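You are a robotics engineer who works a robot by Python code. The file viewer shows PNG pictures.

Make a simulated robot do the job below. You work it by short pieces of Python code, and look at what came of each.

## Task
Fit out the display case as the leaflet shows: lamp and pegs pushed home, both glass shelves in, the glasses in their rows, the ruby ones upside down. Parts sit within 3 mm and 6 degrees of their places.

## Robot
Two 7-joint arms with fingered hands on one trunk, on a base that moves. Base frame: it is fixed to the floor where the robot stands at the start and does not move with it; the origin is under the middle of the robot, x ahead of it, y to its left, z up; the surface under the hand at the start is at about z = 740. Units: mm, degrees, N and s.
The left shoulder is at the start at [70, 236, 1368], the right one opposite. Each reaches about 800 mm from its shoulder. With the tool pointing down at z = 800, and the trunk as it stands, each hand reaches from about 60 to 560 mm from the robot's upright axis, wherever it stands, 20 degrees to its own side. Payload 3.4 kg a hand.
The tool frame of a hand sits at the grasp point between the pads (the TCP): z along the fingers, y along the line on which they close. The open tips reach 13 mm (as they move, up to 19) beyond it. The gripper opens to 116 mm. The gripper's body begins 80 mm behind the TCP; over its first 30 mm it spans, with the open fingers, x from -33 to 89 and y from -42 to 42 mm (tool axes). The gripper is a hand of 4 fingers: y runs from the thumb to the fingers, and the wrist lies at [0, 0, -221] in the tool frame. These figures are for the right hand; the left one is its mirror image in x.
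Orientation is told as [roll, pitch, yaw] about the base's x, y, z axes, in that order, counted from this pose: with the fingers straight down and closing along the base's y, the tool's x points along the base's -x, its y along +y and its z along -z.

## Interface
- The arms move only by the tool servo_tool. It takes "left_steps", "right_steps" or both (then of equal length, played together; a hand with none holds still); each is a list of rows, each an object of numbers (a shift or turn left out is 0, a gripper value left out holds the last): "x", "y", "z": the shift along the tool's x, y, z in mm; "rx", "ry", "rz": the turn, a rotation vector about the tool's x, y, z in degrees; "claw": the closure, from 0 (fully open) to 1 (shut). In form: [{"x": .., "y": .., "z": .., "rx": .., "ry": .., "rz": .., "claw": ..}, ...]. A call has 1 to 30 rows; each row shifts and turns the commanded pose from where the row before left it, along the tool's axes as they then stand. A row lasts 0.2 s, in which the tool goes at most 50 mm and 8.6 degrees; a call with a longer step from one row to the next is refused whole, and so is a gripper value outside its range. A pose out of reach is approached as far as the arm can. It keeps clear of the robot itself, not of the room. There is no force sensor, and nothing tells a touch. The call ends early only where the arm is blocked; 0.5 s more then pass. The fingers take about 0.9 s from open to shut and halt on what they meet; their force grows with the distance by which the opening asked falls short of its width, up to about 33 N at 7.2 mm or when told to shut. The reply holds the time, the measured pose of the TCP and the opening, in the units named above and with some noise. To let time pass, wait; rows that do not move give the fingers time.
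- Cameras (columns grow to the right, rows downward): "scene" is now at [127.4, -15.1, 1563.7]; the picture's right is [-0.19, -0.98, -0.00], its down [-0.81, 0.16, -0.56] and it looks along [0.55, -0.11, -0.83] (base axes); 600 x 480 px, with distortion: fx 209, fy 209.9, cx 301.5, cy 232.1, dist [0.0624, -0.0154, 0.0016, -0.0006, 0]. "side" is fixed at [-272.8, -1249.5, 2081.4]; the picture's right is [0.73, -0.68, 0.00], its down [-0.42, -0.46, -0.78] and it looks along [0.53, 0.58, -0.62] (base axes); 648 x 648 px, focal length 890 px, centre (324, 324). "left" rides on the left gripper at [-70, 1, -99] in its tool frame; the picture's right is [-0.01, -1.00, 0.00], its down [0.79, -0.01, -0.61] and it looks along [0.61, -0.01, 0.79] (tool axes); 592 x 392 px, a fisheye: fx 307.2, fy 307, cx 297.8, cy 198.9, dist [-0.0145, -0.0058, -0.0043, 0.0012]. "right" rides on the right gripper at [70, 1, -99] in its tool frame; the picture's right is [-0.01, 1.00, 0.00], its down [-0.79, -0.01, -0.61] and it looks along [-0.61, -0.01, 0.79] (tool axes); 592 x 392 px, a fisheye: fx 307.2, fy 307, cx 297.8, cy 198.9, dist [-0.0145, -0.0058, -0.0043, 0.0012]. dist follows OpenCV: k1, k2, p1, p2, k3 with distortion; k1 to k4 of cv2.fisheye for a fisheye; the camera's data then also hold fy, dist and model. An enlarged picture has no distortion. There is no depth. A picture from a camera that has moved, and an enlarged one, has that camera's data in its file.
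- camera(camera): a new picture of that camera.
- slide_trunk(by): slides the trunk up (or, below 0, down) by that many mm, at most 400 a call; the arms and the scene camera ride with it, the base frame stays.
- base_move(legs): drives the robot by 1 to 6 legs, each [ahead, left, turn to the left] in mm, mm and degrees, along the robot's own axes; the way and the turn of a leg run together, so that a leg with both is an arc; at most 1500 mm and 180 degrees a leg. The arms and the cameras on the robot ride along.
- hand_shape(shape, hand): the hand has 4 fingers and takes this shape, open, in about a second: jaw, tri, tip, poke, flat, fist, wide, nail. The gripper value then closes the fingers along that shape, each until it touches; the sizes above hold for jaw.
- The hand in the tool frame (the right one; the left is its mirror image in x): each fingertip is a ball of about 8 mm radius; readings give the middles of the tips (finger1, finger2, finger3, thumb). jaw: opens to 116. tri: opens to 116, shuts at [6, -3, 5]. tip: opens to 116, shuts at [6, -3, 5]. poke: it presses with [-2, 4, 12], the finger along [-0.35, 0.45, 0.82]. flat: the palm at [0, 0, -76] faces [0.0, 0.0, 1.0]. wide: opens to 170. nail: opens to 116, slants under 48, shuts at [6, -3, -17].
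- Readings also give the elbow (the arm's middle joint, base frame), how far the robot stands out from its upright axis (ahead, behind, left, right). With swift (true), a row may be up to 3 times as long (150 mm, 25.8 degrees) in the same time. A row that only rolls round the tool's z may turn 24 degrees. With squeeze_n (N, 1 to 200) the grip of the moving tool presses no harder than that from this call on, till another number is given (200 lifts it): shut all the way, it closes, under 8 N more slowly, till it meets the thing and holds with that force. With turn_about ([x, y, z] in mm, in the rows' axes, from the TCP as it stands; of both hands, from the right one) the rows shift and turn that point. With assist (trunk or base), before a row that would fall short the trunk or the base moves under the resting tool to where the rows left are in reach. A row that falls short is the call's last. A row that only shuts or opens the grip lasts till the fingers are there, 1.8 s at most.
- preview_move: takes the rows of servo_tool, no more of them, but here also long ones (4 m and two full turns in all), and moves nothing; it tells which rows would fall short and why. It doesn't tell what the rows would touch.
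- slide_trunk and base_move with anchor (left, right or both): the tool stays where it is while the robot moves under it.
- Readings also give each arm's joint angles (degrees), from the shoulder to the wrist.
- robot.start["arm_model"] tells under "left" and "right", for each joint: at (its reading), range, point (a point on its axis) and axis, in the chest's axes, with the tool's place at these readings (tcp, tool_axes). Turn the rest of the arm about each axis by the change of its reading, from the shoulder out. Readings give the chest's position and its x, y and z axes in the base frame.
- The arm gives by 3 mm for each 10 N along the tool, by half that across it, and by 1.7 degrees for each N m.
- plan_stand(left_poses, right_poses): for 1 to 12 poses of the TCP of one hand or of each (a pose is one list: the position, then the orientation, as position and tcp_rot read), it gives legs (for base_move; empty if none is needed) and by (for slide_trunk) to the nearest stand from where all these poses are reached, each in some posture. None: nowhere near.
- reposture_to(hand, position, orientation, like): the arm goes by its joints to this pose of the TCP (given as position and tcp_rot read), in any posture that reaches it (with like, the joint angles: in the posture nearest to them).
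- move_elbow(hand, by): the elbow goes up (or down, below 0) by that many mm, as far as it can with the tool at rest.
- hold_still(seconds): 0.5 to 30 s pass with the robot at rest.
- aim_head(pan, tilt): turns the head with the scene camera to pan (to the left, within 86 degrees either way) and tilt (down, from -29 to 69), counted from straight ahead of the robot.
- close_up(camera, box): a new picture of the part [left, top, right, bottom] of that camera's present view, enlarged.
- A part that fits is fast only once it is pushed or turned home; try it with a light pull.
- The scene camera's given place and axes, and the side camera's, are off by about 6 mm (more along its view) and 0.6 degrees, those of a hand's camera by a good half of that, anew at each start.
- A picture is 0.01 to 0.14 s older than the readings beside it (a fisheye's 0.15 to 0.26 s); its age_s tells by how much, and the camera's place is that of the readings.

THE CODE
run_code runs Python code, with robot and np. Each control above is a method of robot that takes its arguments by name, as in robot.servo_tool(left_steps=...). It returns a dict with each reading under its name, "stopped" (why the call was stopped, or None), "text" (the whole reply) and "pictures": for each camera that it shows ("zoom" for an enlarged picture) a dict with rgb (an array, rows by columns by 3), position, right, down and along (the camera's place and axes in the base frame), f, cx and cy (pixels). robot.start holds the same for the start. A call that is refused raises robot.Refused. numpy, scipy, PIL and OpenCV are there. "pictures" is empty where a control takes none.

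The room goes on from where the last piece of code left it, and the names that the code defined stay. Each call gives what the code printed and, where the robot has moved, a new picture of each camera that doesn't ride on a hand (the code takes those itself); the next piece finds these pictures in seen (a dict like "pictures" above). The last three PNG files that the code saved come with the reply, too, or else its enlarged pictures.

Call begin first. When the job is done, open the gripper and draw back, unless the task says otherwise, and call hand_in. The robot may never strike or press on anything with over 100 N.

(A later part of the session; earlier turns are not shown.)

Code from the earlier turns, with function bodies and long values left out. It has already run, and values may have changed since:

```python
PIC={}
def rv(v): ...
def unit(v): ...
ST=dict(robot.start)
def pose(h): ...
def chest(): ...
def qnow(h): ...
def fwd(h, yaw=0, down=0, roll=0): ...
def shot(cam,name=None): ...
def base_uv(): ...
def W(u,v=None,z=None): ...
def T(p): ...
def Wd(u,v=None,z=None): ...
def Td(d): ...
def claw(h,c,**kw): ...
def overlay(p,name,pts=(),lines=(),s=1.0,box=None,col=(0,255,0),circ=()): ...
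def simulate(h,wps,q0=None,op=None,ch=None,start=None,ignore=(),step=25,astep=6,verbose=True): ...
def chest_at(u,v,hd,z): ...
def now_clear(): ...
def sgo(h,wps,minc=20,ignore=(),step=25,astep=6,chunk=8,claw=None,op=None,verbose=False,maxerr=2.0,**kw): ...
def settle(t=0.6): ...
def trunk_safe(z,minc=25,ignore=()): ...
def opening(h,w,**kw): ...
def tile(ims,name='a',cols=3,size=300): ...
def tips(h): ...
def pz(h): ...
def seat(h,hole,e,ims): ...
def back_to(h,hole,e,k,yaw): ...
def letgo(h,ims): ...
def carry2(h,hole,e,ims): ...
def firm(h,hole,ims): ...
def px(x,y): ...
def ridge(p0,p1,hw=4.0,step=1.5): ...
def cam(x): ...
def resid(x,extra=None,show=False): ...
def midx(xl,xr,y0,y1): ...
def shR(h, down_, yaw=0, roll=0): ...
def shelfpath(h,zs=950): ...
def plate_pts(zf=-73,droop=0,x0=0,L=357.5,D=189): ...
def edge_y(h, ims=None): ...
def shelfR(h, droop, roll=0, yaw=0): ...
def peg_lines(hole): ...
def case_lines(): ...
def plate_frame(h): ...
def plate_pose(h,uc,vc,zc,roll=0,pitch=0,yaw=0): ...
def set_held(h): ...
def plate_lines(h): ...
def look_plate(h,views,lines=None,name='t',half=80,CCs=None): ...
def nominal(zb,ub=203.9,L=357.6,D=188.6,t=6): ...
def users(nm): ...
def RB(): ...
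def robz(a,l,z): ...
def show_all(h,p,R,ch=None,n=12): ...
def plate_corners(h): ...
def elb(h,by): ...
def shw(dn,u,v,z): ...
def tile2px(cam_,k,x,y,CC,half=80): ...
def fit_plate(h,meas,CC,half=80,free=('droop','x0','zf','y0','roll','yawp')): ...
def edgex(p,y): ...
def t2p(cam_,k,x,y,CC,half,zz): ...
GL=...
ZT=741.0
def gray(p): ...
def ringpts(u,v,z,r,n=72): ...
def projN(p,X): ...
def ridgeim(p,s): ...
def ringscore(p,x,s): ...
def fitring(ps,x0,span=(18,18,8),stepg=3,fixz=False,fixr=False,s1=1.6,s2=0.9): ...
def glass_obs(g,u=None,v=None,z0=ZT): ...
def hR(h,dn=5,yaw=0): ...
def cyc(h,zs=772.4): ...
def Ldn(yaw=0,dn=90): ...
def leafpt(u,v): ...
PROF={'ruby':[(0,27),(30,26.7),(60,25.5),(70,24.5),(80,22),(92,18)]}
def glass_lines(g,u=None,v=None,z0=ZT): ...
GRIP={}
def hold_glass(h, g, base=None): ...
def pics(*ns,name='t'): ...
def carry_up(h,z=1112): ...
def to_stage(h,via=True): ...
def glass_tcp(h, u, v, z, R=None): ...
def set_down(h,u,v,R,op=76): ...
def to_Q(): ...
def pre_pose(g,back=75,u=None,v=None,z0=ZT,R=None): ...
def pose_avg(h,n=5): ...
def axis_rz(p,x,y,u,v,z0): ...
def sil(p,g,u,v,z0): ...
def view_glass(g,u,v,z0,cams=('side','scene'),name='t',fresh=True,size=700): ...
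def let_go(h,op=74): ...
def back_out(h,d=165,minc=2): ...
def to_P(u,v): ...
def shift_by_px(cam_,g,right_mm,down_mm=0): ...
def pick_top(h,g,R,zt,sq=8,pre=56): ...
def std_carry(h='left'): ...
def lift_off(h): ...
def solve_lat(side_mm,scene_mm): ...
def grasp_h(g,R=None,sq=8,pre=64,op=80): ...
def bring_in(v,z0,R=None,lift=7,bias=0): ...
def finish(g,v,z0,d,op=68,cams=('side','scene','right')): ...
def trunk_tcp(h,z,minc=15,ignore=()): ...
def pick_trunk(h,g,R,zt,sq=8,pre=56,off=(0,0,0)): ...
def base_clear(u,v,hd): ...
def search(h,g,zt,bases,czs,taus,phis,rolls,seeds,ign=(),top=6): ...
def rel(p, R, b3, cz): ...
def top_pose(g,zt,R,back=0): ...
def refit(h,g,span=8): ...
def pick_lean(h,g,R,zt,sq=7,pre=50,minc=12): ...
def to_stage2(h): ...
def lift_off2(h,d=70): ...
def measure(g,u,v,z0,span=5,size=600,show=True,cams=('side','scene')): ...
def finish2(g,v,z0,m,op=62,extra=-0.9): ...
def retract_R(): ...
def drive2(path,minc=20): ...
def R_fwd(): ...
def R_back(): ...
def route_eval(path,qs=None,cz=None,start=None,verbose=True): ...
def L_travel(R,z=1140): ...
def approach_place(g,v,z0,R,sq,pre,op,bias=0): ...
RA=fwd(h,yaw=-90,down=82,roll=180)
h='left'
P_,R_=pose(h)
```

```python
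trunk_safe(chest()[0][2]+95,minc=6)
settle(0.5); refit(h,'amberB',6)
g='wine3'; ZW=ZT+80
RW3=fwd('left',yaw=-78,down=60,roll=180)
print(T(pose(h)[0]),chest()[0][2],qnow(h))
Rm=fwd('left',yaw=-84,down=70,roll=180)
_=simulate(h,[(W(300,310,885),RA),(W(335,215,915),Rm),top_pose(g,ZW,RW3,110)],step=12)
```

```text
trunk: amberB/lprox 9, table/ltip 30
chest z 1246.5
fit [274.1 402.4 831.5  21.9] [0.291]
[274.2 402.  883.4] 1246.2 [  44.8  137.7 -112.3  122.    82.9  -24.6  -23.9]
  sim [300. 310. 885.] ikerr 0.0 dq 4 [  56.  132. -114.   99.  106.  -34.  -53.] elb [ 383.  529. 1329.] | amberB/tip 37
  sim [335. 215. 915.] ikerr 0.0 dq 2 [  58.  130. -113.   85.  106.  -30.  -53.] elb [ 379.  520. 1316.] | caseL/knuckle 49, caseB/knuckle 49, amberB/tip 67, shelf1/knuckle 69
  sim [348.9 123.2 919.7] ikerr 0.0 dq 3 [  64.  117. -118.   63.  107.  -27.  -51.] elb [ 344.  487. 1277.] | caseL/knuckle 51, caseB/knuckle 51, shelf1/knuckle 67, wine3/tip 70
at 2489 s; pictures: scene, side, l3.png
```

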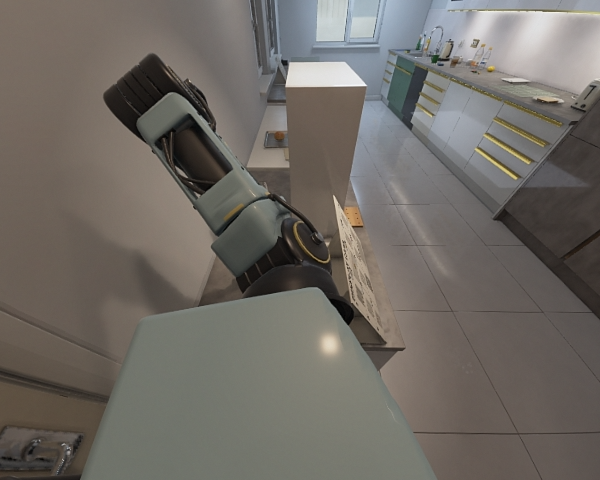

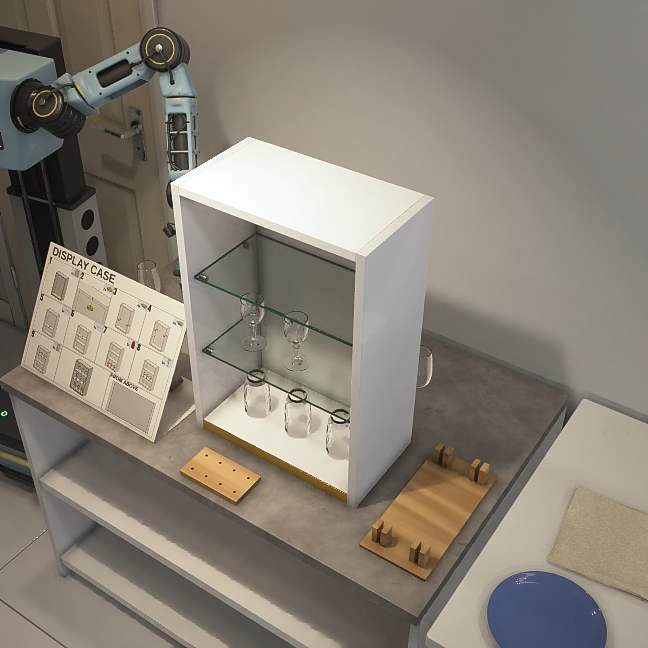

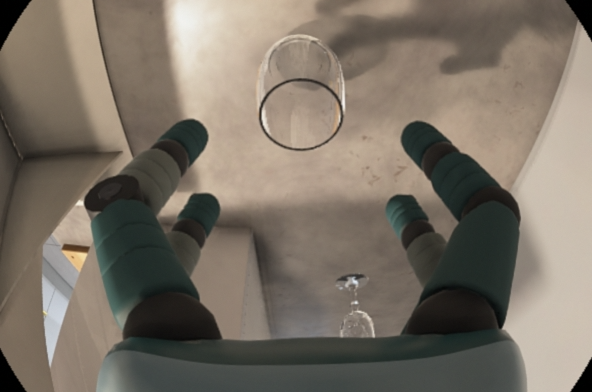

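```python
cz0=chest()[0][2]; b=base_uv()
for czg,dn in((1080,60),(1100,60),(1060,62),(1060,65)):
    print('--',czg,dn)
    RW3=fwd('left',yaw=-78,down=dn,roll=180)
    pp,_R=top_pose(g,ZW,RW3,70); pp=pp+[0,0,cz0-czg]
    r1=simulate(h,[(W(300,310,890),RA),(W(335,215,960),Rm),(pp,RW3)],step=12,op=70)
    ch_=chest_at(*b,czg)
    r2=simulate(h,[top_pose(g,ZW,RW3,0)],q0=r1[2],ch=ch_,start=top_pose(g,ZW,RW3,70),step=8,op=70,ignore=(g,))
```

```text
-- 1080 60
  sim [300. 310. 890.] ikerr 0.0 dq 5 [  55.  133. -113.  100.  106.  -34.  -53.] elb [ 384.  532. 1332.] | amberB/tip 37
  sim [335. 215. 960.] ikerr 0.0 dq 1 [  56.  135. -106.   88.  107.  -36.  -54.] elb [ 387.  537. 1337.] | caseL/knuckle 49, caseB/knuckle 49, amberB/tip 70, shelf1/dist 77
  sim [ 353.   103.6 1051.3] ikerr 0.0 dq 3 [ 55. 126. -95.  62. 109. -45. -60.] elb [ 357.  505. 1321.] | caseL/knuckle 52, caseB/knuckle 52
  sim [360.3  69.4 824.5] ikerr 0.0 dq 4 [  72.  109. -113.   37.  118.  -44.  -73.] elb [ 316.  473. 1090.] | table/tip 60, caseB/knuckle 62, caseL/wrist 64
-- 1100 60
  sim [300. 310. 890.] ikerr 0.0 dq 5 [  55.  133. -113.  100.  106.  -34.  -53.] elb [ 384.  532. 1332.] | amberB/tip 37
  sim [335. 215. 960.] ikerr 0.0 dq 1 [  56.  135. -106.   88.  107.  -36.  -54.] elb [ 387.  537. 1337.] | caseL/knuckle 49, caseB/knuckle 49, amberB/tip 70, shelf1/dist 77
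  sim [ 353.   103.6 1031.3] ikerr 0.0 dq 3 [ 57. 124. -98.  62. 109. -42. -59.] elb [ 356.  502. 1314.] | caseL/knuckle 52, caseB/knuckle 52
  sim [360.3  69.4 824.5] ikerr 0.0 dq 5 [  78.  107. -121.   34.  121.  -42.  -74.] elb [ 310.  470. 1098.] | table/tip 60, caseB/knuckle 62, caseL/wrist 64
-- 1060 62
  sim [300. 310. 890.] ikerr 0.0 dq 5 [  55.  133. -113.  100.  106.  -34.  -53.] elb [ 384.  532. 1332.] | amberB/tip 37
  sim [335. 215. 960.] ikerr 0.0 dq 1 [  56.  135. -106.   88.  107.  -36.  -54.] elb [ 387.  537. 1337.] | caseL/knuckle 49, caseB/knuckle 49, amberB/tip 70, shelf1/dist 77
  sim [ 353.5  101.4 1072.5] ikerr 0.0 dq 3 [ 55. 125. -91.  57. 111. -51. -64.] elb [ 352.  502. 1322.] | caseL/knuckle 52, caseB/knuckle 52, caseT/wrist 72, shelf2/knuckle 79
  sim [360.3  69.3 824.5] ikerr 0.0 dq 4 [  70.  108. -108.   32.  119.  -50.  -76.] elb [ 309.  470. 1072.] | table/tip 61, caseB/knuckle 63, caseL/wrist 66
-- 1060 65
  sim [300. 310. 890.] ikerr 0.0 dq 5 [  55.  133. -113.  100.  106.  -34.  -53.] elb [ 384.  532. 1332.] | amberB/tip 37
  sim [335. 215. 960.] ikerr 0.0 dq 1 [  56.  135. -106.   88.  107.  -36.  -54.] elb [ 387.  537. 1337.] | caseL/knuckle 49, caseB/knuckle 49, amberB/tip 70, shelf1/dist 77
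  sim [ 354.2   98.  1074.3] ikerr 0.0 dq 4 [ 55. 121. -89.  49. 114. -57. -69.] elb [ 341.  492. 1312.] | caseL/knuckle 52, caseB/knuckle 52, caseT/wrist 72, shelf2/knuckle 79
  sim [360.4  69.1 824.6] ikerr 0.7 dq 17 [  87.   99. -126.   12.  127.  -58.  -87.] elb [ 270.  458. 1044.] | table/tip 62, caseL/forearm 63, caseB/forearm 63
at 2489 s; pictures: none, as the robot has not moved
```

```python
RW3=fwd('left',yaw=-78,down=60,roll=180)
opening(h,70)
pp,_R=top_pose(g,ZW,RW3,80); pp=pp+[0,0,cz0-1080]
sgo(h,[(W(300,310,890),RA),(W(335,215,960),Rm),(pp,RW3)],minc=25,step=12,astep=3)
trunk_safe(1080,minc=15)
sgo(h,[top_pose(g,ZW,RW3,80)],minc=12,step=8)
refit(h,g,8)
p=PIC['l3']; overlay(p,'t',lines=glass_lines(g,*GL[g],ZT),s=2)
```

```text
left at [ 353.6  109.4 1059.7] err [ 1.6  0.9 -0.2] [0.5 0.3 0.2] op 70.4 elb [ 362.  512. 1326.] q [ 56. 128. -93.  64. 109. -46. -60.] | 
trunk: wine3/ltip 42, caseB/lknuckle 62, caseL/lwrist 66, shelf1/lknuckle 76
chest z 1081.0
left at [352.4 107.8 893.1] err [ 0.4 -0.7 -0.6] [-0.2 -0.3  0.3] op 70.4 elb [ 359.  513. 1160.] q [ 54. 127. -94.  64. 110. -45. -59.] | wine3/tip 41
fit [361.4  67.4 853.5  21.7] [0.111]
at 2502 s; pictures: scene, side, l3.png, t.png
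```

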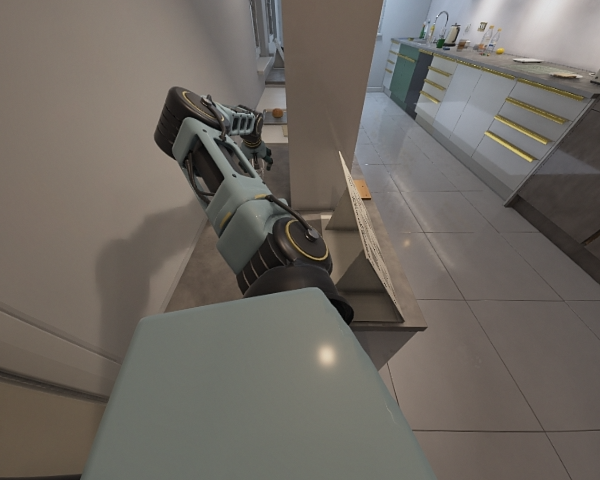

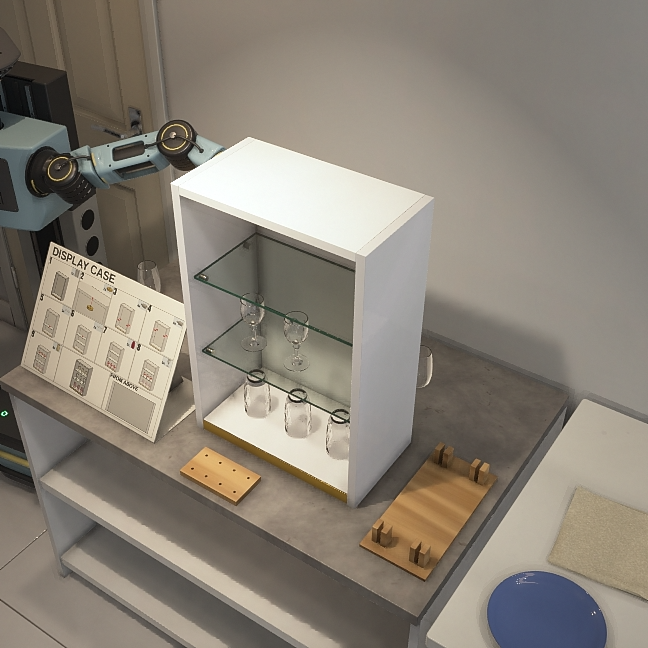

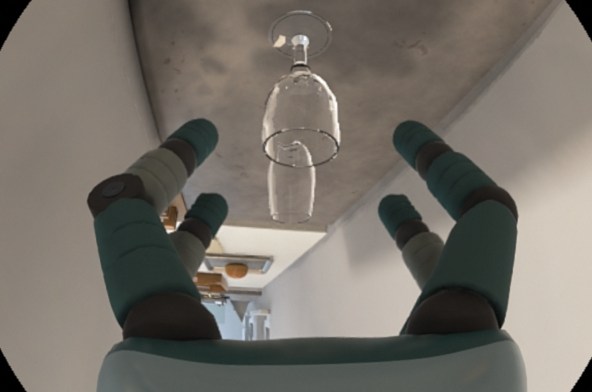

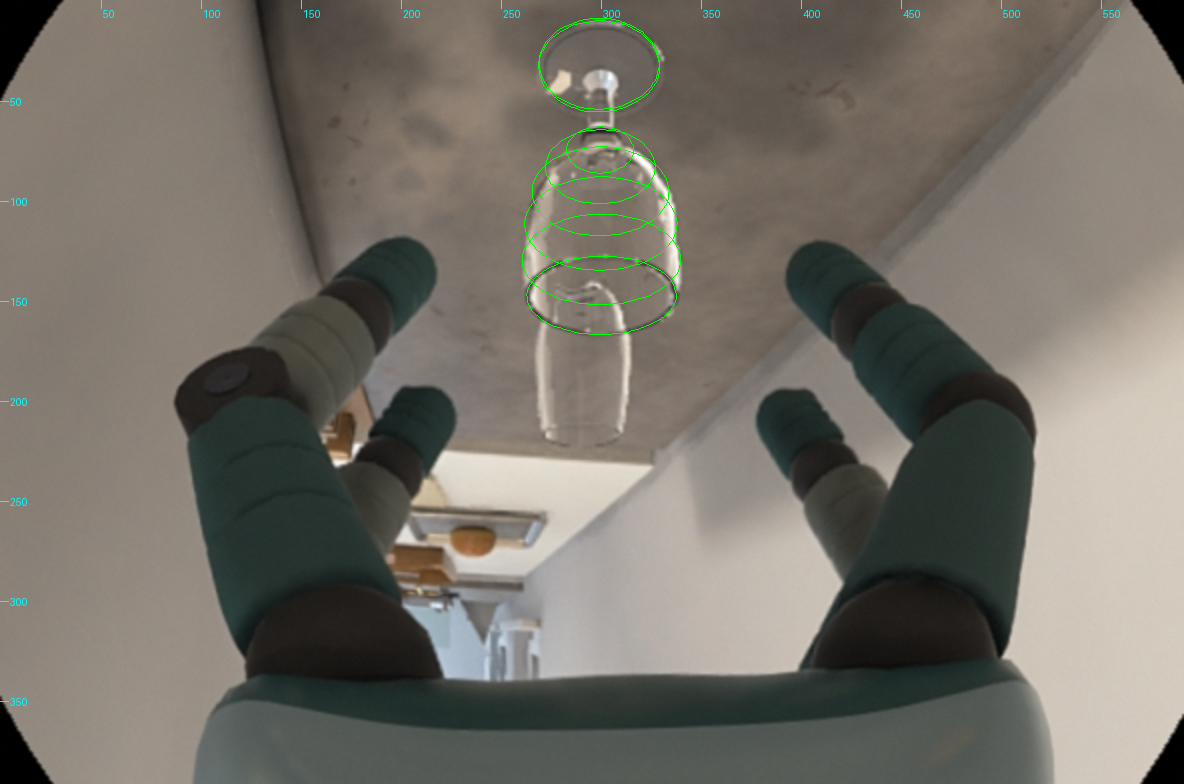

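```python
pick_lean(h,g,RW3,ZW,sq=7,pre=50)
```

```text
left at [356.5  91.8 864.2] err [0.2 0.4 0.8] [-0.1 -0.  -0.3] op 70.4 elb [ 348.  497. 1137.] q [ 59. 121. -99.  55. 111. -44. -64.] | wine3/tip 14
fit [361.2  66.6 853.5  21.7] [0.079]
Traceback (most recent call last):
  File "code361", line 1, in <module>
    pick_lean(h,g,RW3,ZW,sq=7,pre=50)
    ~~~~~~~~~^^^^^^^^^^^^^^^^^^^^^^^^
  File "code324", line 8, in pick_lean
    refit(h,g,6)
    ~~~~~^^^^^^^
  File "code324", line 4, in refit
    if sc[0]<0.08: raise RuntimeError('poor fit')
                   ^^^^^^^^^^^^^^^^^^^^^^^^^^^^^^
RuntimeError: poor fit
at 2504 s; pictures: scene, side, l3.png
```

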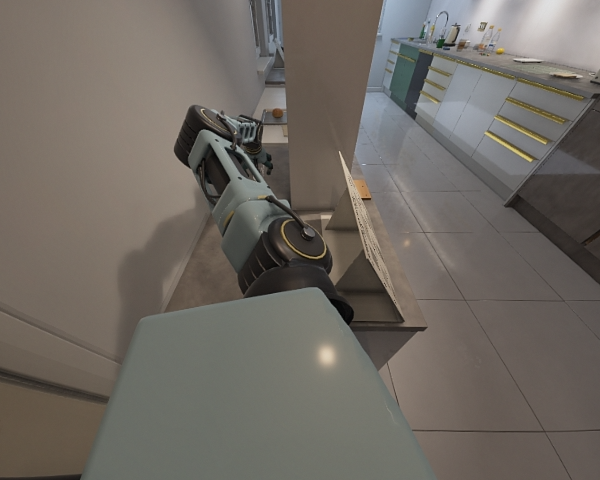

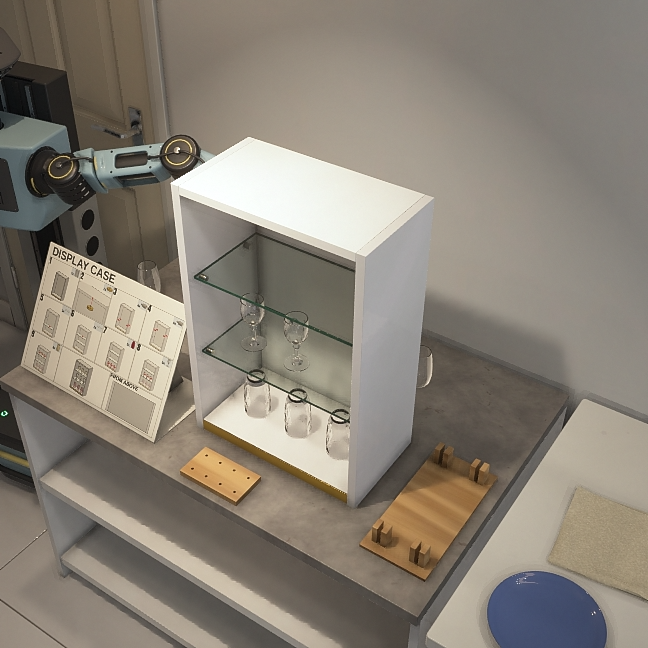

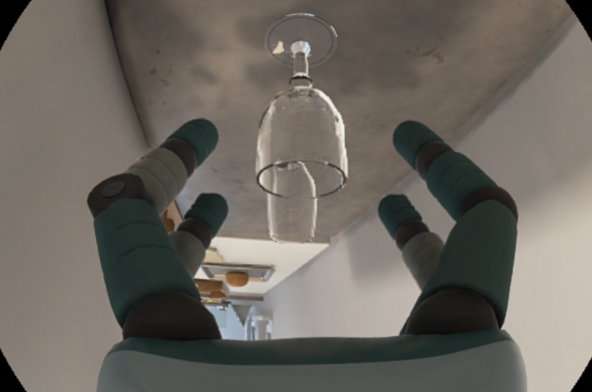

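```python
GL[g]=[361.2,66.9]; glass_obs(g)
sgo(h,[top_pose(g,ZW,RW3,0)],minc=12,step=7,ignore=(g,))
settle(0.5); shot(h,'l4')
opening(h,50,squeeze_n=7); claw(h,1,squeeze_n=7); settle(0.5)
print(T(pose(h)[0]),tips(h).round(1).tolist(),ST[h+'_opening']); shot(h,'l5')
hold_glass(h,g); P_,R_=pose(h)
sgo(h,[(P_+[0,0,14],RW3)],minc=-3,step=4)
trunk_tcp(h,ZW+60,minc=8)
settle(0.5); shot(h,'l6'); print(ST[h+'_opening']); pics('l4','l5','l6')
```

```text
left at [361.1  65.3 824.9] err [ 0.3 -3.6  0.4] [ 0.2  0.5 -0.1] op 70.4 elb [ 313.  474. 1084.] q [  74.  110. -113.   36.  118.  -44.  -74.] | 
[361.3  65.1 824.6] [[-18.9, 18.0, 3.6], [18.4, 25.1, 4.3], [18.1, -24.5, 4.3], [-18.3, -18.4, 3.7]] 24.9
left at [361.1  67.9 837.3] err [-0.2  2.8 -1.3] [ 0.2 -0.2  0.3] op 24.9 elb [ 319.  472. 1097.] q [  70.  111. -108.   37.  116.  -46.  -72.] | table/HELD 11
trunk: table/lHELD 11, caseB/lwrist 70, caseL/lwrist 70
chest z 1122.8
23.9
at 2513 s; pictures: scene, side, l5.png, l6.png, t.png
```

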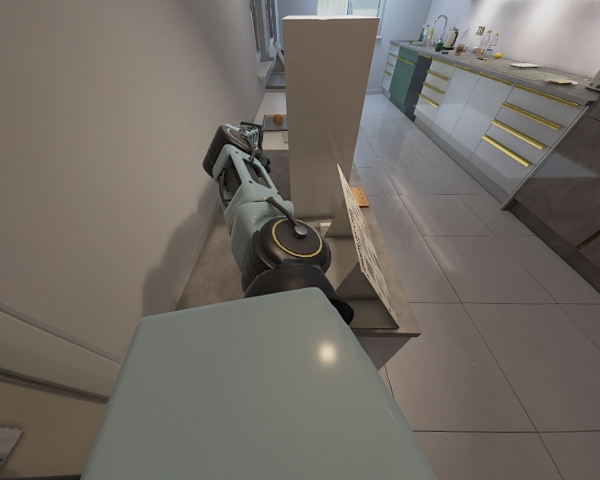

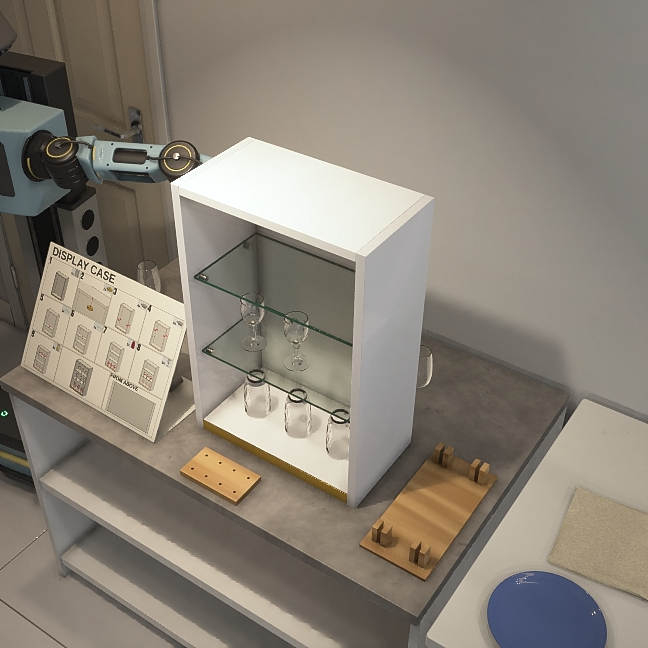

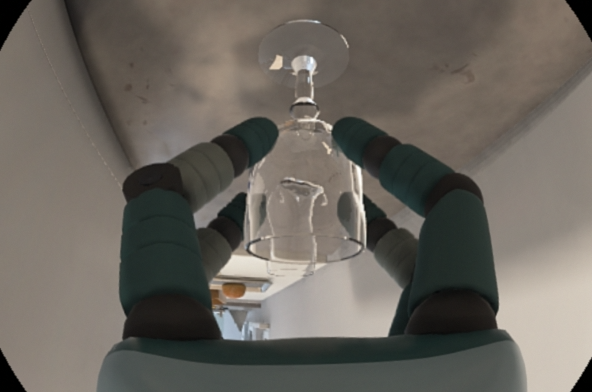

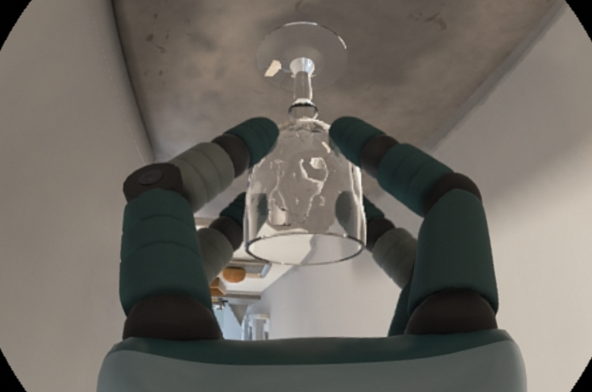

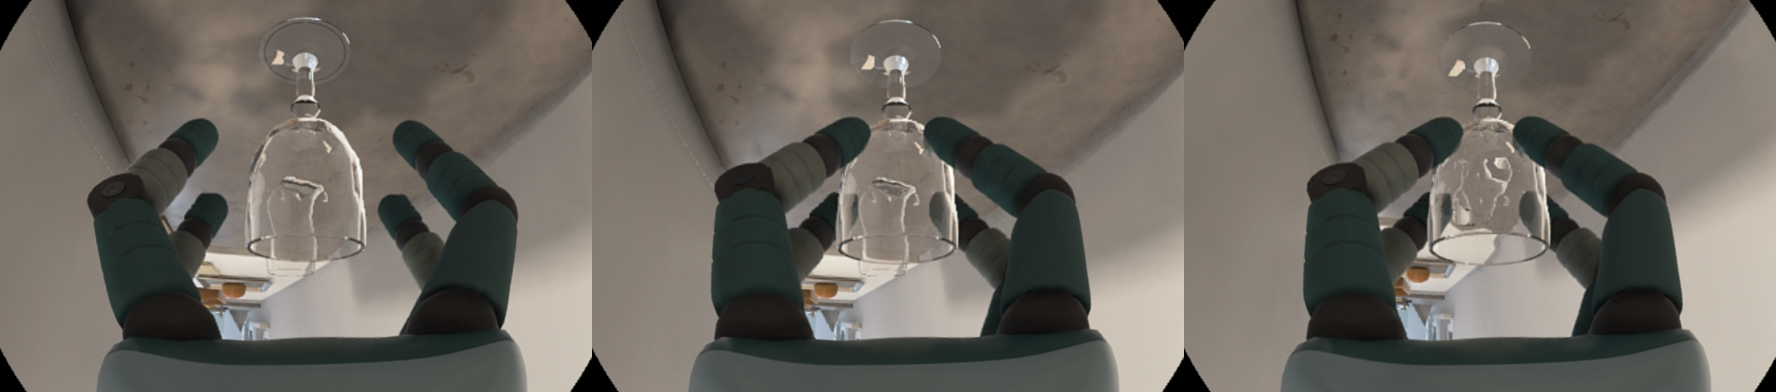

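```python
settle(4); shot(h,'l7'); print(ST[h+'_opening'],tips(h).round(1).tolist())
settle(4); shot(h,'l8'); print(ST[h+'_opening'],tips(h).round(1).tolist())
def held_lines(h):
    P_,R_=pose(h); G=GRIP[h]; b=P_+R_@G['b']; ax=R_@G['ax']; e1=unit(np.cross(ax,[0.3,0.5,0.8])); e2=np.cross(ax,e1)
    a=np.linspace(0,2*np.pi,50)[:,None]; pr=PROF[G['g'][:-1]]
    return [b+ax*z+r*(np.cos(a)*e1+np.sin(a)*e2) for z,r in (pr[0],pr[-1])]
ims=[overlay(PIC[k],None,box=(200,0,400,290),s=2.5,lines=(held_lines(h) if k=='l8' else [])) for k in('l5','l6','l7','l8')]
tile(ims,'t',4,500)
```

```text
24.7 [[-18.9, 18.0, 3.6], [18.8, 24.0, 3.3], [19.0, -22.4, 4.4], [-19.8, -17.6, 3.7]]
24.7 [[-18.9, 18.0, 3.6], [18.8, 24.0, 3.3], [19.0, -22.4, 4.4], [-19.8, -17.6, 3.7]]
at 2521 s; pictures: scene, side, l7.png, l8.png, t.png
```

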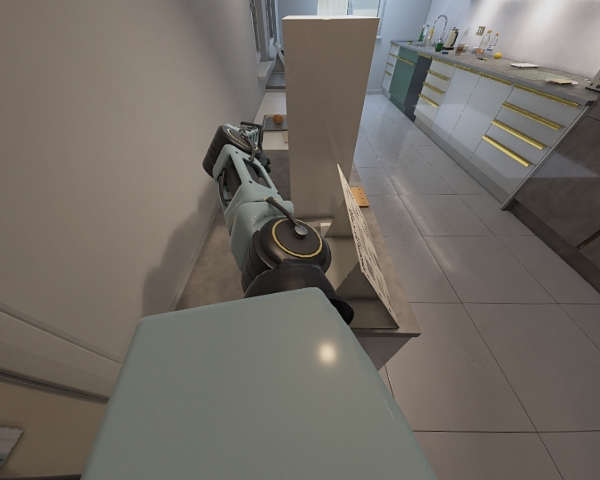

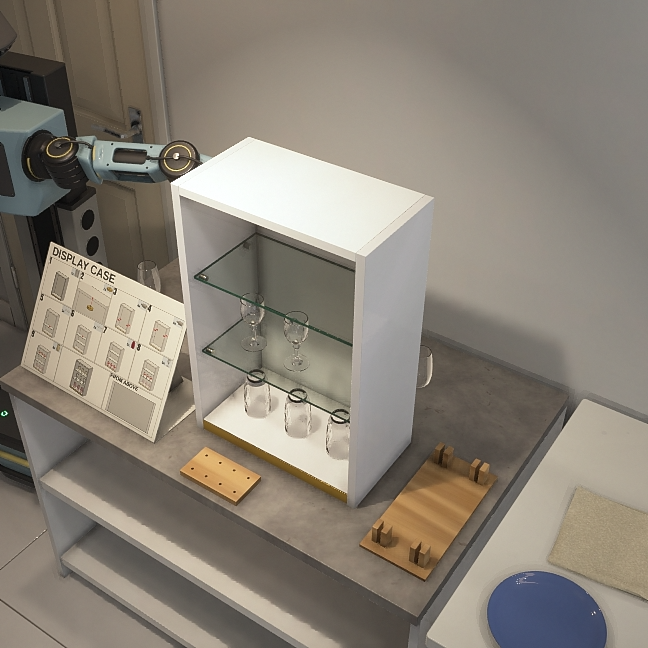

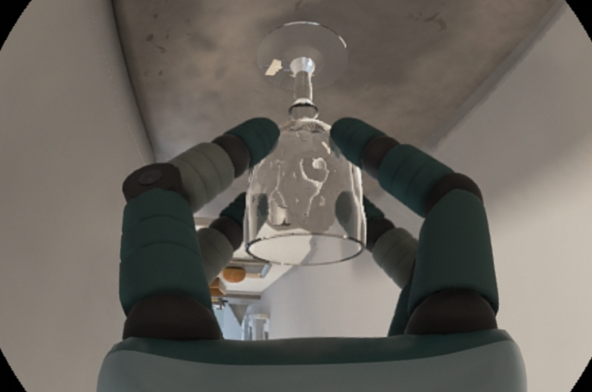

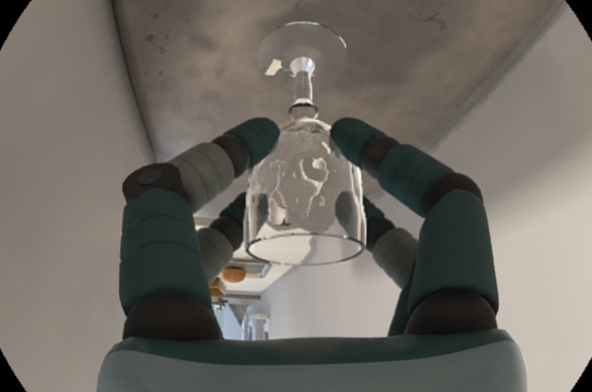

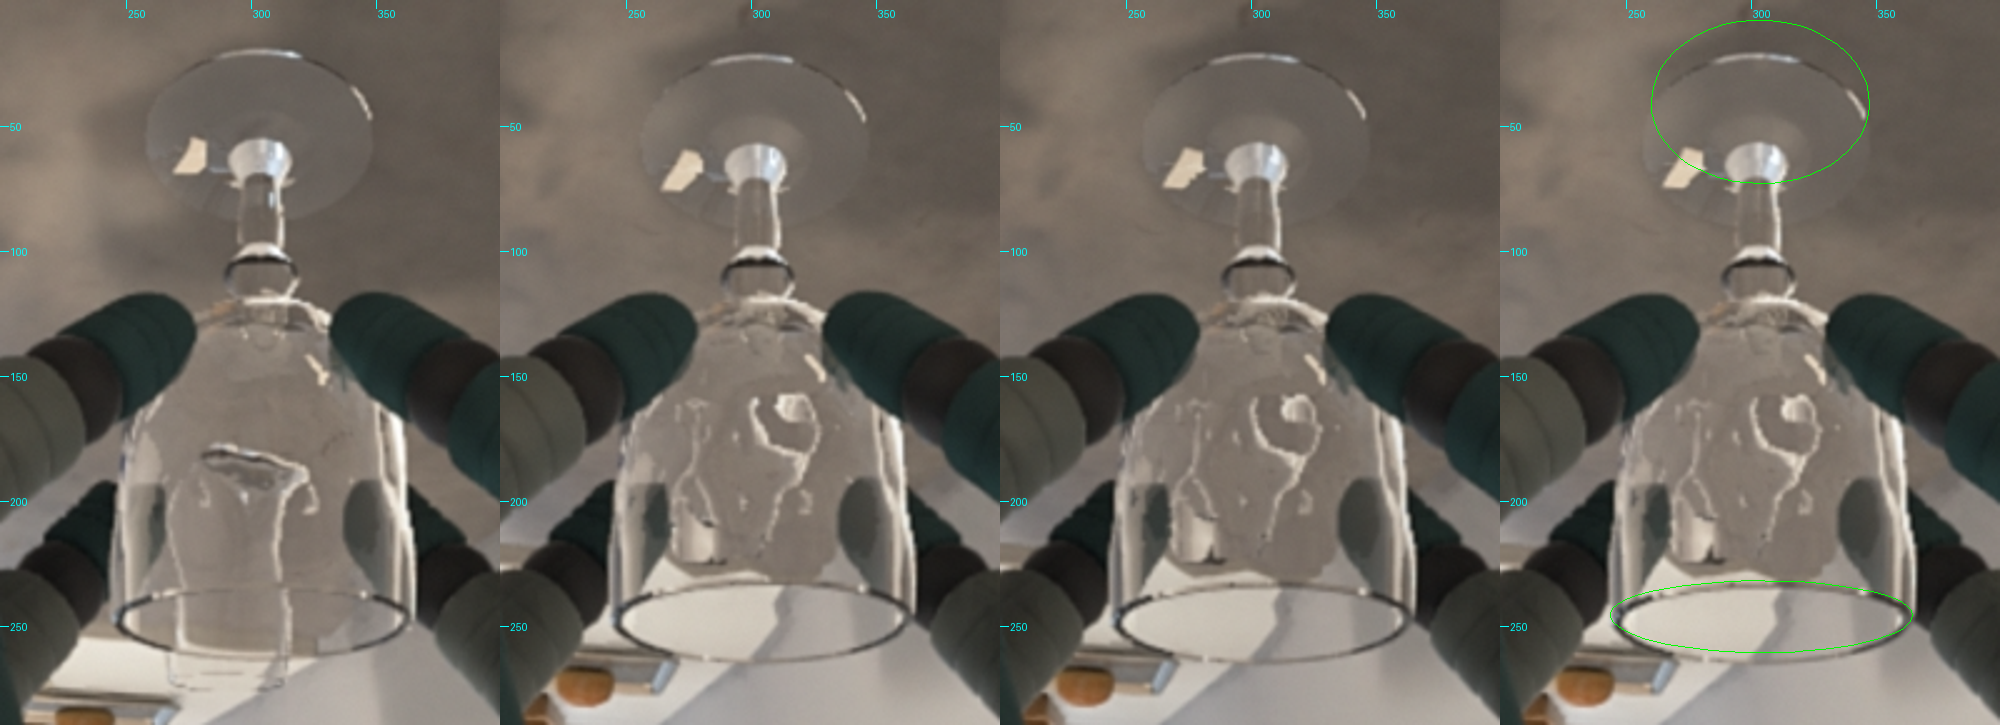

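```python
from scipy.optimize import least_squares
def ext(p,L):
    uv=projN(p,L); return np.array([uv[:,0].min(),uv[:,0].max(),uv[:,1].min(),uv[:,1].max()])
def fit_held(h,p,foot,rim,rf=24,rr=21.7,H=112.5):
    P_,R_=pose(h); G=GRIP[h]; a=np.linspace(0,2*np.pi,120)[:,None]
    def model(x):
        b=P_+R_@(G['b'])+x[:3]; ax=rv([x[3],x[4],0])@R_@G['ax']; e1=unit(np.cross(ax,[0.3,0.5,0.8])); e2=np.cross(ax,e1)
        return b,ax,[b+ax*z+r*(np.cos(a)*e1+np.sin(a)*e2) for z,r in ((1,rf),(H,rr))]
    def res(x):
        b,ax,L=model(x); return np.r_[ext(p,L[0])-foot,ext(p,L[1])-rim,x[:3]*0.05,x[3:]*0.05]
    s=least_squares(res,np.zeros(5)); b,ax,L=model(s.x)
    print('shift',Td(s.x[:3]).round(1),'axis',Td(ax).round(3),'res',s.fun[:8].round(1)); return R_.T@(b-P_),R_.T@ax,L
bb,aa,L=fit_held(h,PIC['l8'],[256.4,347.2,21.5,90],[246.3,363.7,234.5,264])
print(GRIP[h],bb,aa)
# the same fit on the picture before closing (glass standing on the table) tells the camera's own bias
overlay(PIC['l4'],'t',box=(200,0,400,290),s=4)
```

```text
shift [ 1.2 -9.5  0.9] axis [-0.   0.1  1. ] res [ 3.2 -3.2  1.3 -3.1 -0.1  0.  -0.6  2.3]
{'g': 'wine3', 'b': array([-43.2,  -0.9,  71.6]), 'ax': array([ 0.5,  0. , -0.9])} [-34.5  -0.1  75.6] [ 0.5 -0.  -0.9]
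at 2521 s; pictures: t.png
```

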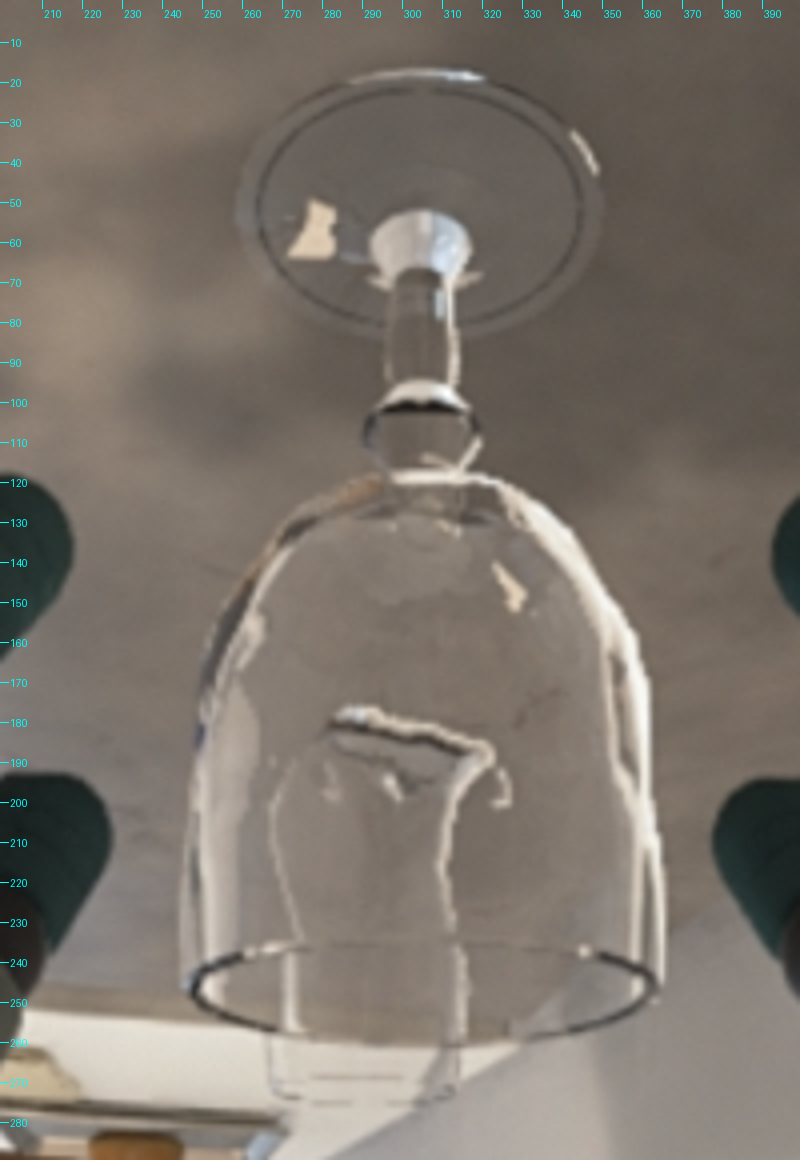

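```python
np.set_printoptions(precision=3,suppress=True)
b4,a4,L=fit_held(h,PIC['l8'],[258,350.5,16.5,85],[246.5,364.5,235,261],rf=25.6)
b8,a8,L=fit_held(h,PIC['l8'],[256.4,347.2,21.5,90],[246.3,363.7,234.5,264],rf=25.6)
R_=pose(h)[1]
print('d base',Td(R_@(b8-b4)),'tilt',np.degrees(np.arccos(a4@a8)),Td(R_@(a8-a4)))
np.set_printoptions(precision=1,suppress=True)
```

```text
shift [ 2.  -6.8 -0.2] axis [-0.013  0.017  1.   ] res [ 0.9 -0.9 -0.2 -1.1  1.  -1.  -0.8  2. ]
shift [  1.5 -10.5   0.3] axis [-0.01   0.048  0.999] res [ 0.7 -0.6 -0.1 -0.9  0.8 -0.8 -0.6  1.6]
d base [-0.538 -3.729  0.578] tilt 1.7923717980388774 [ 0.004  0.031 -0.001]
at 2521 s; pictures: none, as the robot has not moved
```

```python
GRIP[h]['b']=GRIP[h]['b']+R_.T@Wd([0.5,-7.0,0.3]); GRIP[h]['ax']=unit(GRIP[h]['ax']+R_.T@Wd([0.004,0.031,0]))
trunk_safe(1425,minc=15)
z=T(pose(h)[0])[2]; print(z,qnow(h))
wp=[(W(350,170,z),RW3),(W(335,280,z-10),RW3),(W(250,320,z-25),RW3),(W(100,340,z-35),RW3),(robz(300,520,1145),RW3)]
r1=simulate(h,wp,step=15)
```

```text
trunk: table/lHELD 56, caseB/lwrist 71, caseL/lwrist 71, caseT/lwrist 71
chest z 1425.0
1182.8 [  68.6  111.1 -107.9   38.   116.5  -45.3  -72.4]
  sim [ 350.   170.  1182.8] ikerr 0.0 dq 11 [  48.  135. -102.   86.  102.  -30.  -42.] elb [ 373.  533. 1536.] | caseL/knuckle 68, caseB/knuckle 68, caseT/wrist 77
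  sim [ 335.   280.  1172.8] ikerr 0.3 dq 53 [  12.  144. -101.  116.   27.   -4.   54.] elb [ 286.  548. 1623.] | caseL/knuckle 67, caseB/knuckle 67
  sim [ 250.   320.  1157.8] ikerr 3.7 dq 39 [ 21. 144. -90. 129.  51. -25.  33.] elb [ 310.  551. 1615.] | 
  sim [ 100.   340.  1147.8] ikerr 0.0 dq 3 [ 15. 128. -60. 126.  65. -50.  36.] elb [ 269.  497. 1572.] | leaf/HELD 56
  sim [  27.5  406.2 1145. ] ikerr 0.0 dq 4 [ 10. 114. -41. 129.  64. -72.  43.] elb [ 244.  465. 1518.] | leaf/HELD 50
at 2525 s; pictures: scene, side
```

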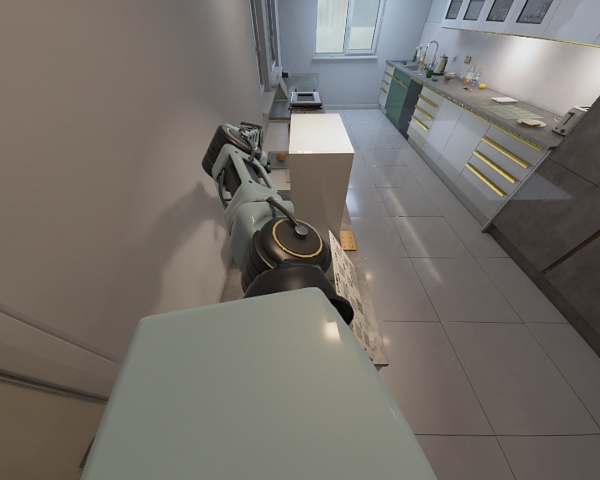

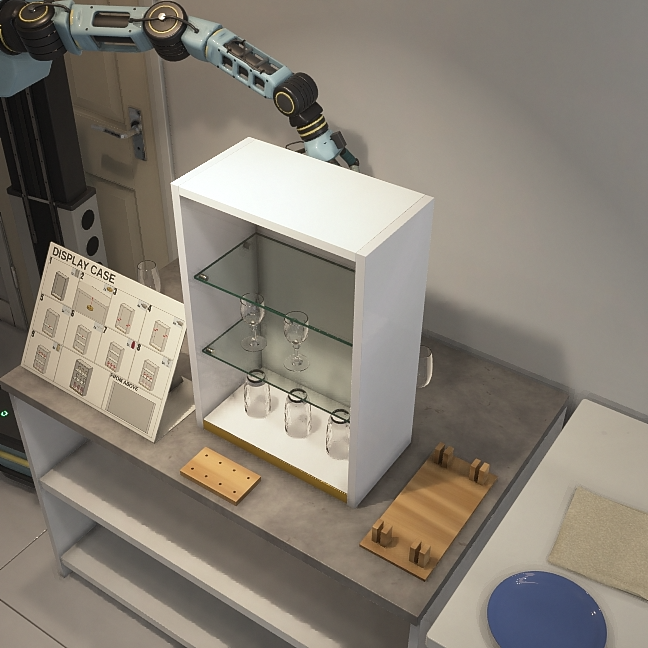

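```python
def Rw(dn,yaw=-78): return fwd('left',yaw=yaw,down=dn,roll=180)
for dn,zz in ((60,1060),(60,1000),(72,1100),(80,1130),(72,1140)):
    print('--',dn,zz)
    wp=[(W(350,170,(z+zz)/2),Rw((60+dn)/2)),(W(320,255,zz),Rw(dn)),(W(240,290,zz),Rw(dn)),(W(150,300,max(zz,1110)),Rw(dn)),(W(80,330,1145),Rw((60+dn)/2)),(robz(300,520,1145),RW3)]
    r1=simulate(h,wp,step=15)
```

```text
-- 60 1060
  sim [ 350.   170.  1121.4] ikerr 0.0 dq 10 [  48.  127. -110.   83.   99.  -21.  -36.] elb [ 356.  508. 1512.] | caseL/knuckle 68, caseB/knuckle 68, caseT/wrist 70
  sim [ 320.  255. 1060.] ikerr 0.0 dq 11 [  54.  129. -118.  102.   47.  -24.   16.] elb [ 373.  518. 1503.] | caseL/knuckle 58, caseB/knuckle 58, shelf2/knuckle 78
  sim [ 240.  290. 1060.] ikerr 0.0 dq 3 [  57.  127. -112.  113.   42.  -40.   23.] elb [ 369.  510. 1492.] | caseL/dist 56, caseB/dist 56
  sim [ 150.  300. 1110.] ikerr 0.0 dq 2 [ 57. 123. -96. 119.  53. -57.  19.] elb [ 351.  496. 1488.] | caseL/tip 62, caseB/tip 62, leaf/HELD 64
  sim [  80.  330. 1145.] ikerr 0.0 dq 3 [ 59. 116. -86. 122.  57. -72.  22.] elb [ 327.  479. 1473.] | leaf/HELD 44, caseL/tip 75
  sim [  27.5  406.2 1145. ] ikerr 0.0 dq 2 [ 60. 104. -82. 129.  56. -86.  35.] elb [ 283.  458. 1446.] | leaf/HELD 50
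-- 60 1000
  sim [ 350.   170.  1091.4] ikerr 0.0 dq 8 [  48.  122. -115.   80.   99.  -17.  -32.] elb [ 345.  495. 1497.] | caseL/knuckle 68, caseB/knuckle 68, caseT/wrist 68
  sim [ 320.  255. 1000.] ikerr 0.0 dq 13 [  68.  122. -133.   94.   36.  -24.   24.] elb [ 370.  502. 1453.] | caseL/knuckle 58, caseB/knuckle 58
  sim [ 240.  290. 1000.] ikerr 0.0 dq 3 [  71.  119. -129.  105.   34.  -39.   29.] elb [ 360.  494. 1444.] | caseL/dist 56, caseB/dist 56
  sim [ 150.  300. 1110.] ikerr 0.0 dq 3 [  68.  124. -102.  119.   51.  -61.   15.] elb [ 366.  501. 1466.] | caseL/tip 61, caseB/tip 62, leaf/HELD 64
  sim [  80.  330. 1145.] ikerr 0.0 dq 2 [ 71. 116. -93. 122.  55. -75.  19.] elb [ 336.  480. 1453.] | leaf/HELD 44, caseL/tip 75
  sim [  27.5  406.2 1145. ] ikerr 0.0 dq 2 [ 71. 104. -92. 129.  55. -88.  34.] elb [ 288.  458. 1435.] | leaf/HELD 50
-- 72 1100
  sim [ 350.   170.  1141.4] ikerr 0.0 dq 8 [  55.  129. -107.   78.  108.  -35.  -51.] elb [ 371.  515. 1502.] | caseL/knuckle 68, caseB/knuckle 68, caseT/wrist 73
  sim [ 320.  255. 1100.] ikerr 0.0 dq 3 [  47.  132. -108.   97.  102.  -28.  -36.] elb [ 369.  525. 1529.] | caseL/knuckle 57, caseB/knuckle 57
  sim [ 240.  290. 1100.] ikerr 0.0 dq 5 [ 36. 130. -96. 109.  86. -29.  -8.] elb [ 337.  513. 1548.] | caseL/knuckle 49, caseB/knuckle 49, shelf2/knuckle 73
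  sim [ 150.  300. 1110.] ikerr 0.0 dq 2 [ 34. 124. -81. 111.  82. -42.   4.] elb [ 315.  493. 1532.] | caseL/tip 61, caseB/tip 61, leaf/HELD 62
  sim [  80.  330. 1145.] ikerr 0.0 dq 3 [ 33. 120. -67. 119.  72. -58.  20.] elb [ 300.  483. 1525.] | leaf/HELD 44, caseL/tip 75
  sim [  27.5  406.2 1145. ] ikerr 0.0 dq 4 [ 31. 107. -56. 129.  60. -79.  39.] elb [ 267.  459. 1481.] | leaf/HELD 49
-- 80 1130
  sim [ 350.   170.  1156.4] ikerr 0.0 dq 7 [  58.  129. -104.   73.  112.  -43.  -57.] elb [ 373.  515. 1498.] | caseL/knuckle 69, caseB/knuckle 69, caseT/wrist 77
  sim [ 320.  255. 1130.] ikerr 0.0 dq 3 [  54.  135. -104.   90.  113.  -45.  -50.] elb [ 384.  534. 1520.] | caseL/knuckle 56, caseB/knuckle 56
  sim [ 240.  290. 1130.] ikerr 0.0 dq 3 [ 45. 133. -94. 104. 105. -42. -31.] elb [ 360.  525. 1541.] | caseL/knuckle 44, caseB/knuckle 44, shelf2/dist 75, caseT/cuff 76
  sim [ 150.  300. 1130.] ikerr 0.0 dq 3 [ 39. 125. -81. 105.  99. -48. -15.] elb [ 326.  498. 1531.] | caseL/box 56, caseB/box 57, leaf/HELD 71, caseT/box 77
  sim [  80.  330. 1145.] ikerr 0.0 dq 5 [ 32. 121. -66. 116.  79. -56.  14.] elb [ 300.  484. 1529.] | leaf/HELD 49, caseL/box 72
  sim [  27.5  406.2 1145. ] ikerr 0.0 dq 5 [ 27. 108. -54. 129.  61. -78.  40.] elb [ 264.  459. 1486.] | leaf/HELD 48
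-- 72 1140
  sim [ 350.   170.  1161.4] ikerr 0.0 dq 8 [  54.  131. -103.   79.  108.  -37.  -52.] elb [ 375.  522. 1511.] | caseL/knuckle 68, caseB/knuckle 68, caseT/wrist 76
  sim [ 320.  255. 1140.] ikerr 0.0 dq 3 [  47.  138. -103.   99.  104.  -34.  -39.] elb [ 379.  545. 1545.] | caseL/knuckle 57, caseB/knuckle 57
  sim [ 240.  290. 1140.] ikerr 0.0 dq 4 [ 36. 137. -92. 112.  93. -33. -16.] elb [ 347.  533. 1568.] | caseL/knuckle 49, caseB/knuckle 49
  sim [ 150.  300. 1140.] ikerr 0.0 dq 3 [ 32. 129. -77. 113.  88. -43.  -0.] elb [ 317.  505. 1554.] | caseL/tip 61, caseB/tip 61, leaf/HELD 78
  sim [  80.  330. 1145.] ikerr 0.0 dq 4 [ 27. 121. -64. 119.  73. -55.  21.] elb [ 291.  484. 1537.] | leaf/HELD 49, caseL/tip 75
  sim [  27.5  406.2 1145. ] ikerr 0.0 dq 4 [ 24. 109. -51. 129.  61. -77.  40.] elb [ 261.  460. 1492.] | leaf/HELD 49
at 2525 s; pictures: none, as the robot has not moved
```

```python
dn,zz=75,1130
sgo(h,[(W(350,170,1156),Rw(68)),(W(325,258,zz),Rw(dn))],minc=30,step=12,astep=3)
sgo(h,[(W(240,300,zz),Rw(dn)),(W(150,305,1135),Rw(dn))],minc=30,step=12,astep=3)
sgo(h,[(W(80,330,1150),Rw(68)),(robz(300,520,1150),RW3)],minc=30,step=12,astep=3)
settle(0.5); shot(h,'l9'); print(ST[h+'_opening'])
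BACK=[(15,1030,-115),(-70,1022,-90),(-250,982,-90),(-430,982,-90),(-520,900,-90),(-750,750,-90)]
print(route_eval([(110,1025,-135)]+BACK))
```

```text
left at [ 325.3  258.1 1133.1] err [0.3 0.1 3.1] [-0.1 -0.3  0.1] op 25.5 elb [ 380.  547. 1538.] q [  51.  137. -105.   96.  107.  -37.  -44.] | 
left at [ 151.2  306.8 1133.6] err [ 1.2  1.8 -1.4] [ 0.1  0.1 -0.4] op 25.4 elb [ 325.  508. 1549.] q [ 35. 128. -80. 112.  91. -43.  -5.] | 
left at [  26.   405.4 1150. ] err [-1.4 -0.8  0. ] [-0.2  0.3  0.2] op 24.8 elb [ 263.  468. 1498.] q [ 26. 110. -53. 130.  61. -76.  40.] | leaf/HELD 56
24.8
[ 110. 1025. -135.] base 40 cabinet/relbow 50, wall/lelbow 53, leaf/lHELD 57
[  15. 1030. -115.] base 42 wall2/lelbow 51, wall/lelbow 59, cabinet/relbow 63
[ -70. 1022.  -90.] base 43 wall2/lelbow 66, wall/ltip 76
[-250.  982.  -90.] base 26 
[-430.  982.  -90.] base 35 leaf/lHELD 59
[-520.  900.  -90.] base 56 leaf/lHELD 57
[-750.  750.  -90.] base 138 
26.194294641239622
at 2538 s; pictures: scene, side, l9.png
```

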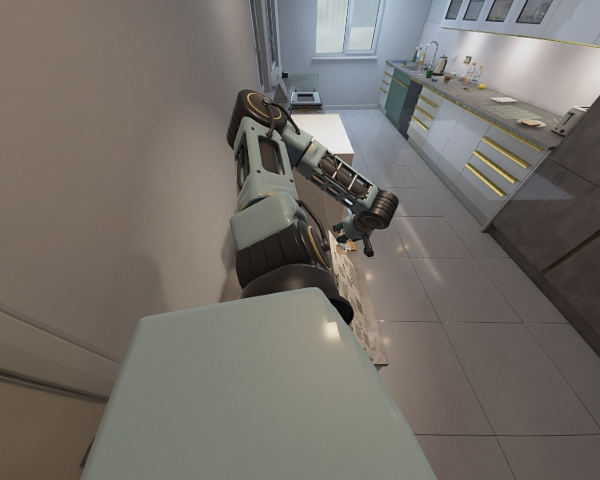

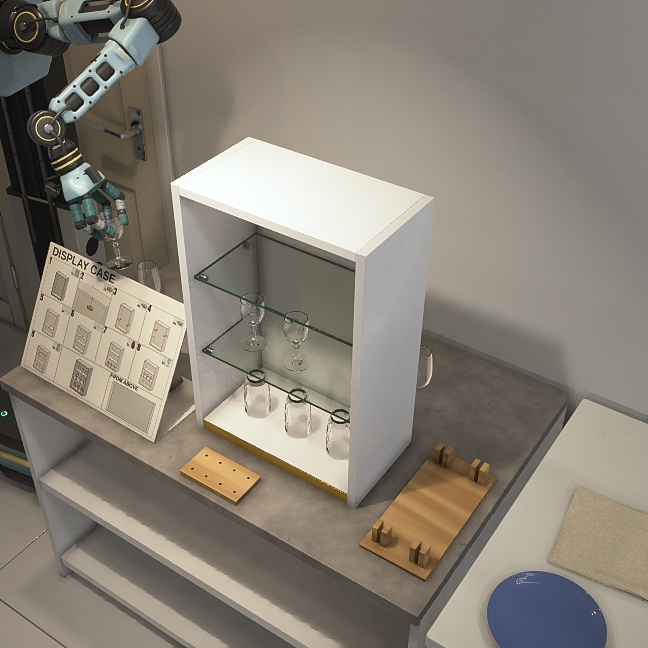

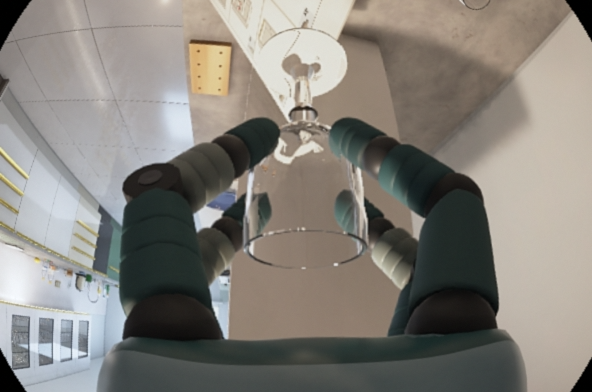

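```python
ims=[overlay(PIC[k],None,box=(220,0,390,290),s=3.2) for k in('l8','l9')]
tile(ims,'t',2,544)
print(tips(h).round(1).tolist())
```

```text
[[-19.3, 17.1, 3.6], [18.7, 22.4, 3.8], [19.3, -21.9, 3.6], [-19.8, -17.6, 3.7]]
at 2538 s; pictures: t.png
```

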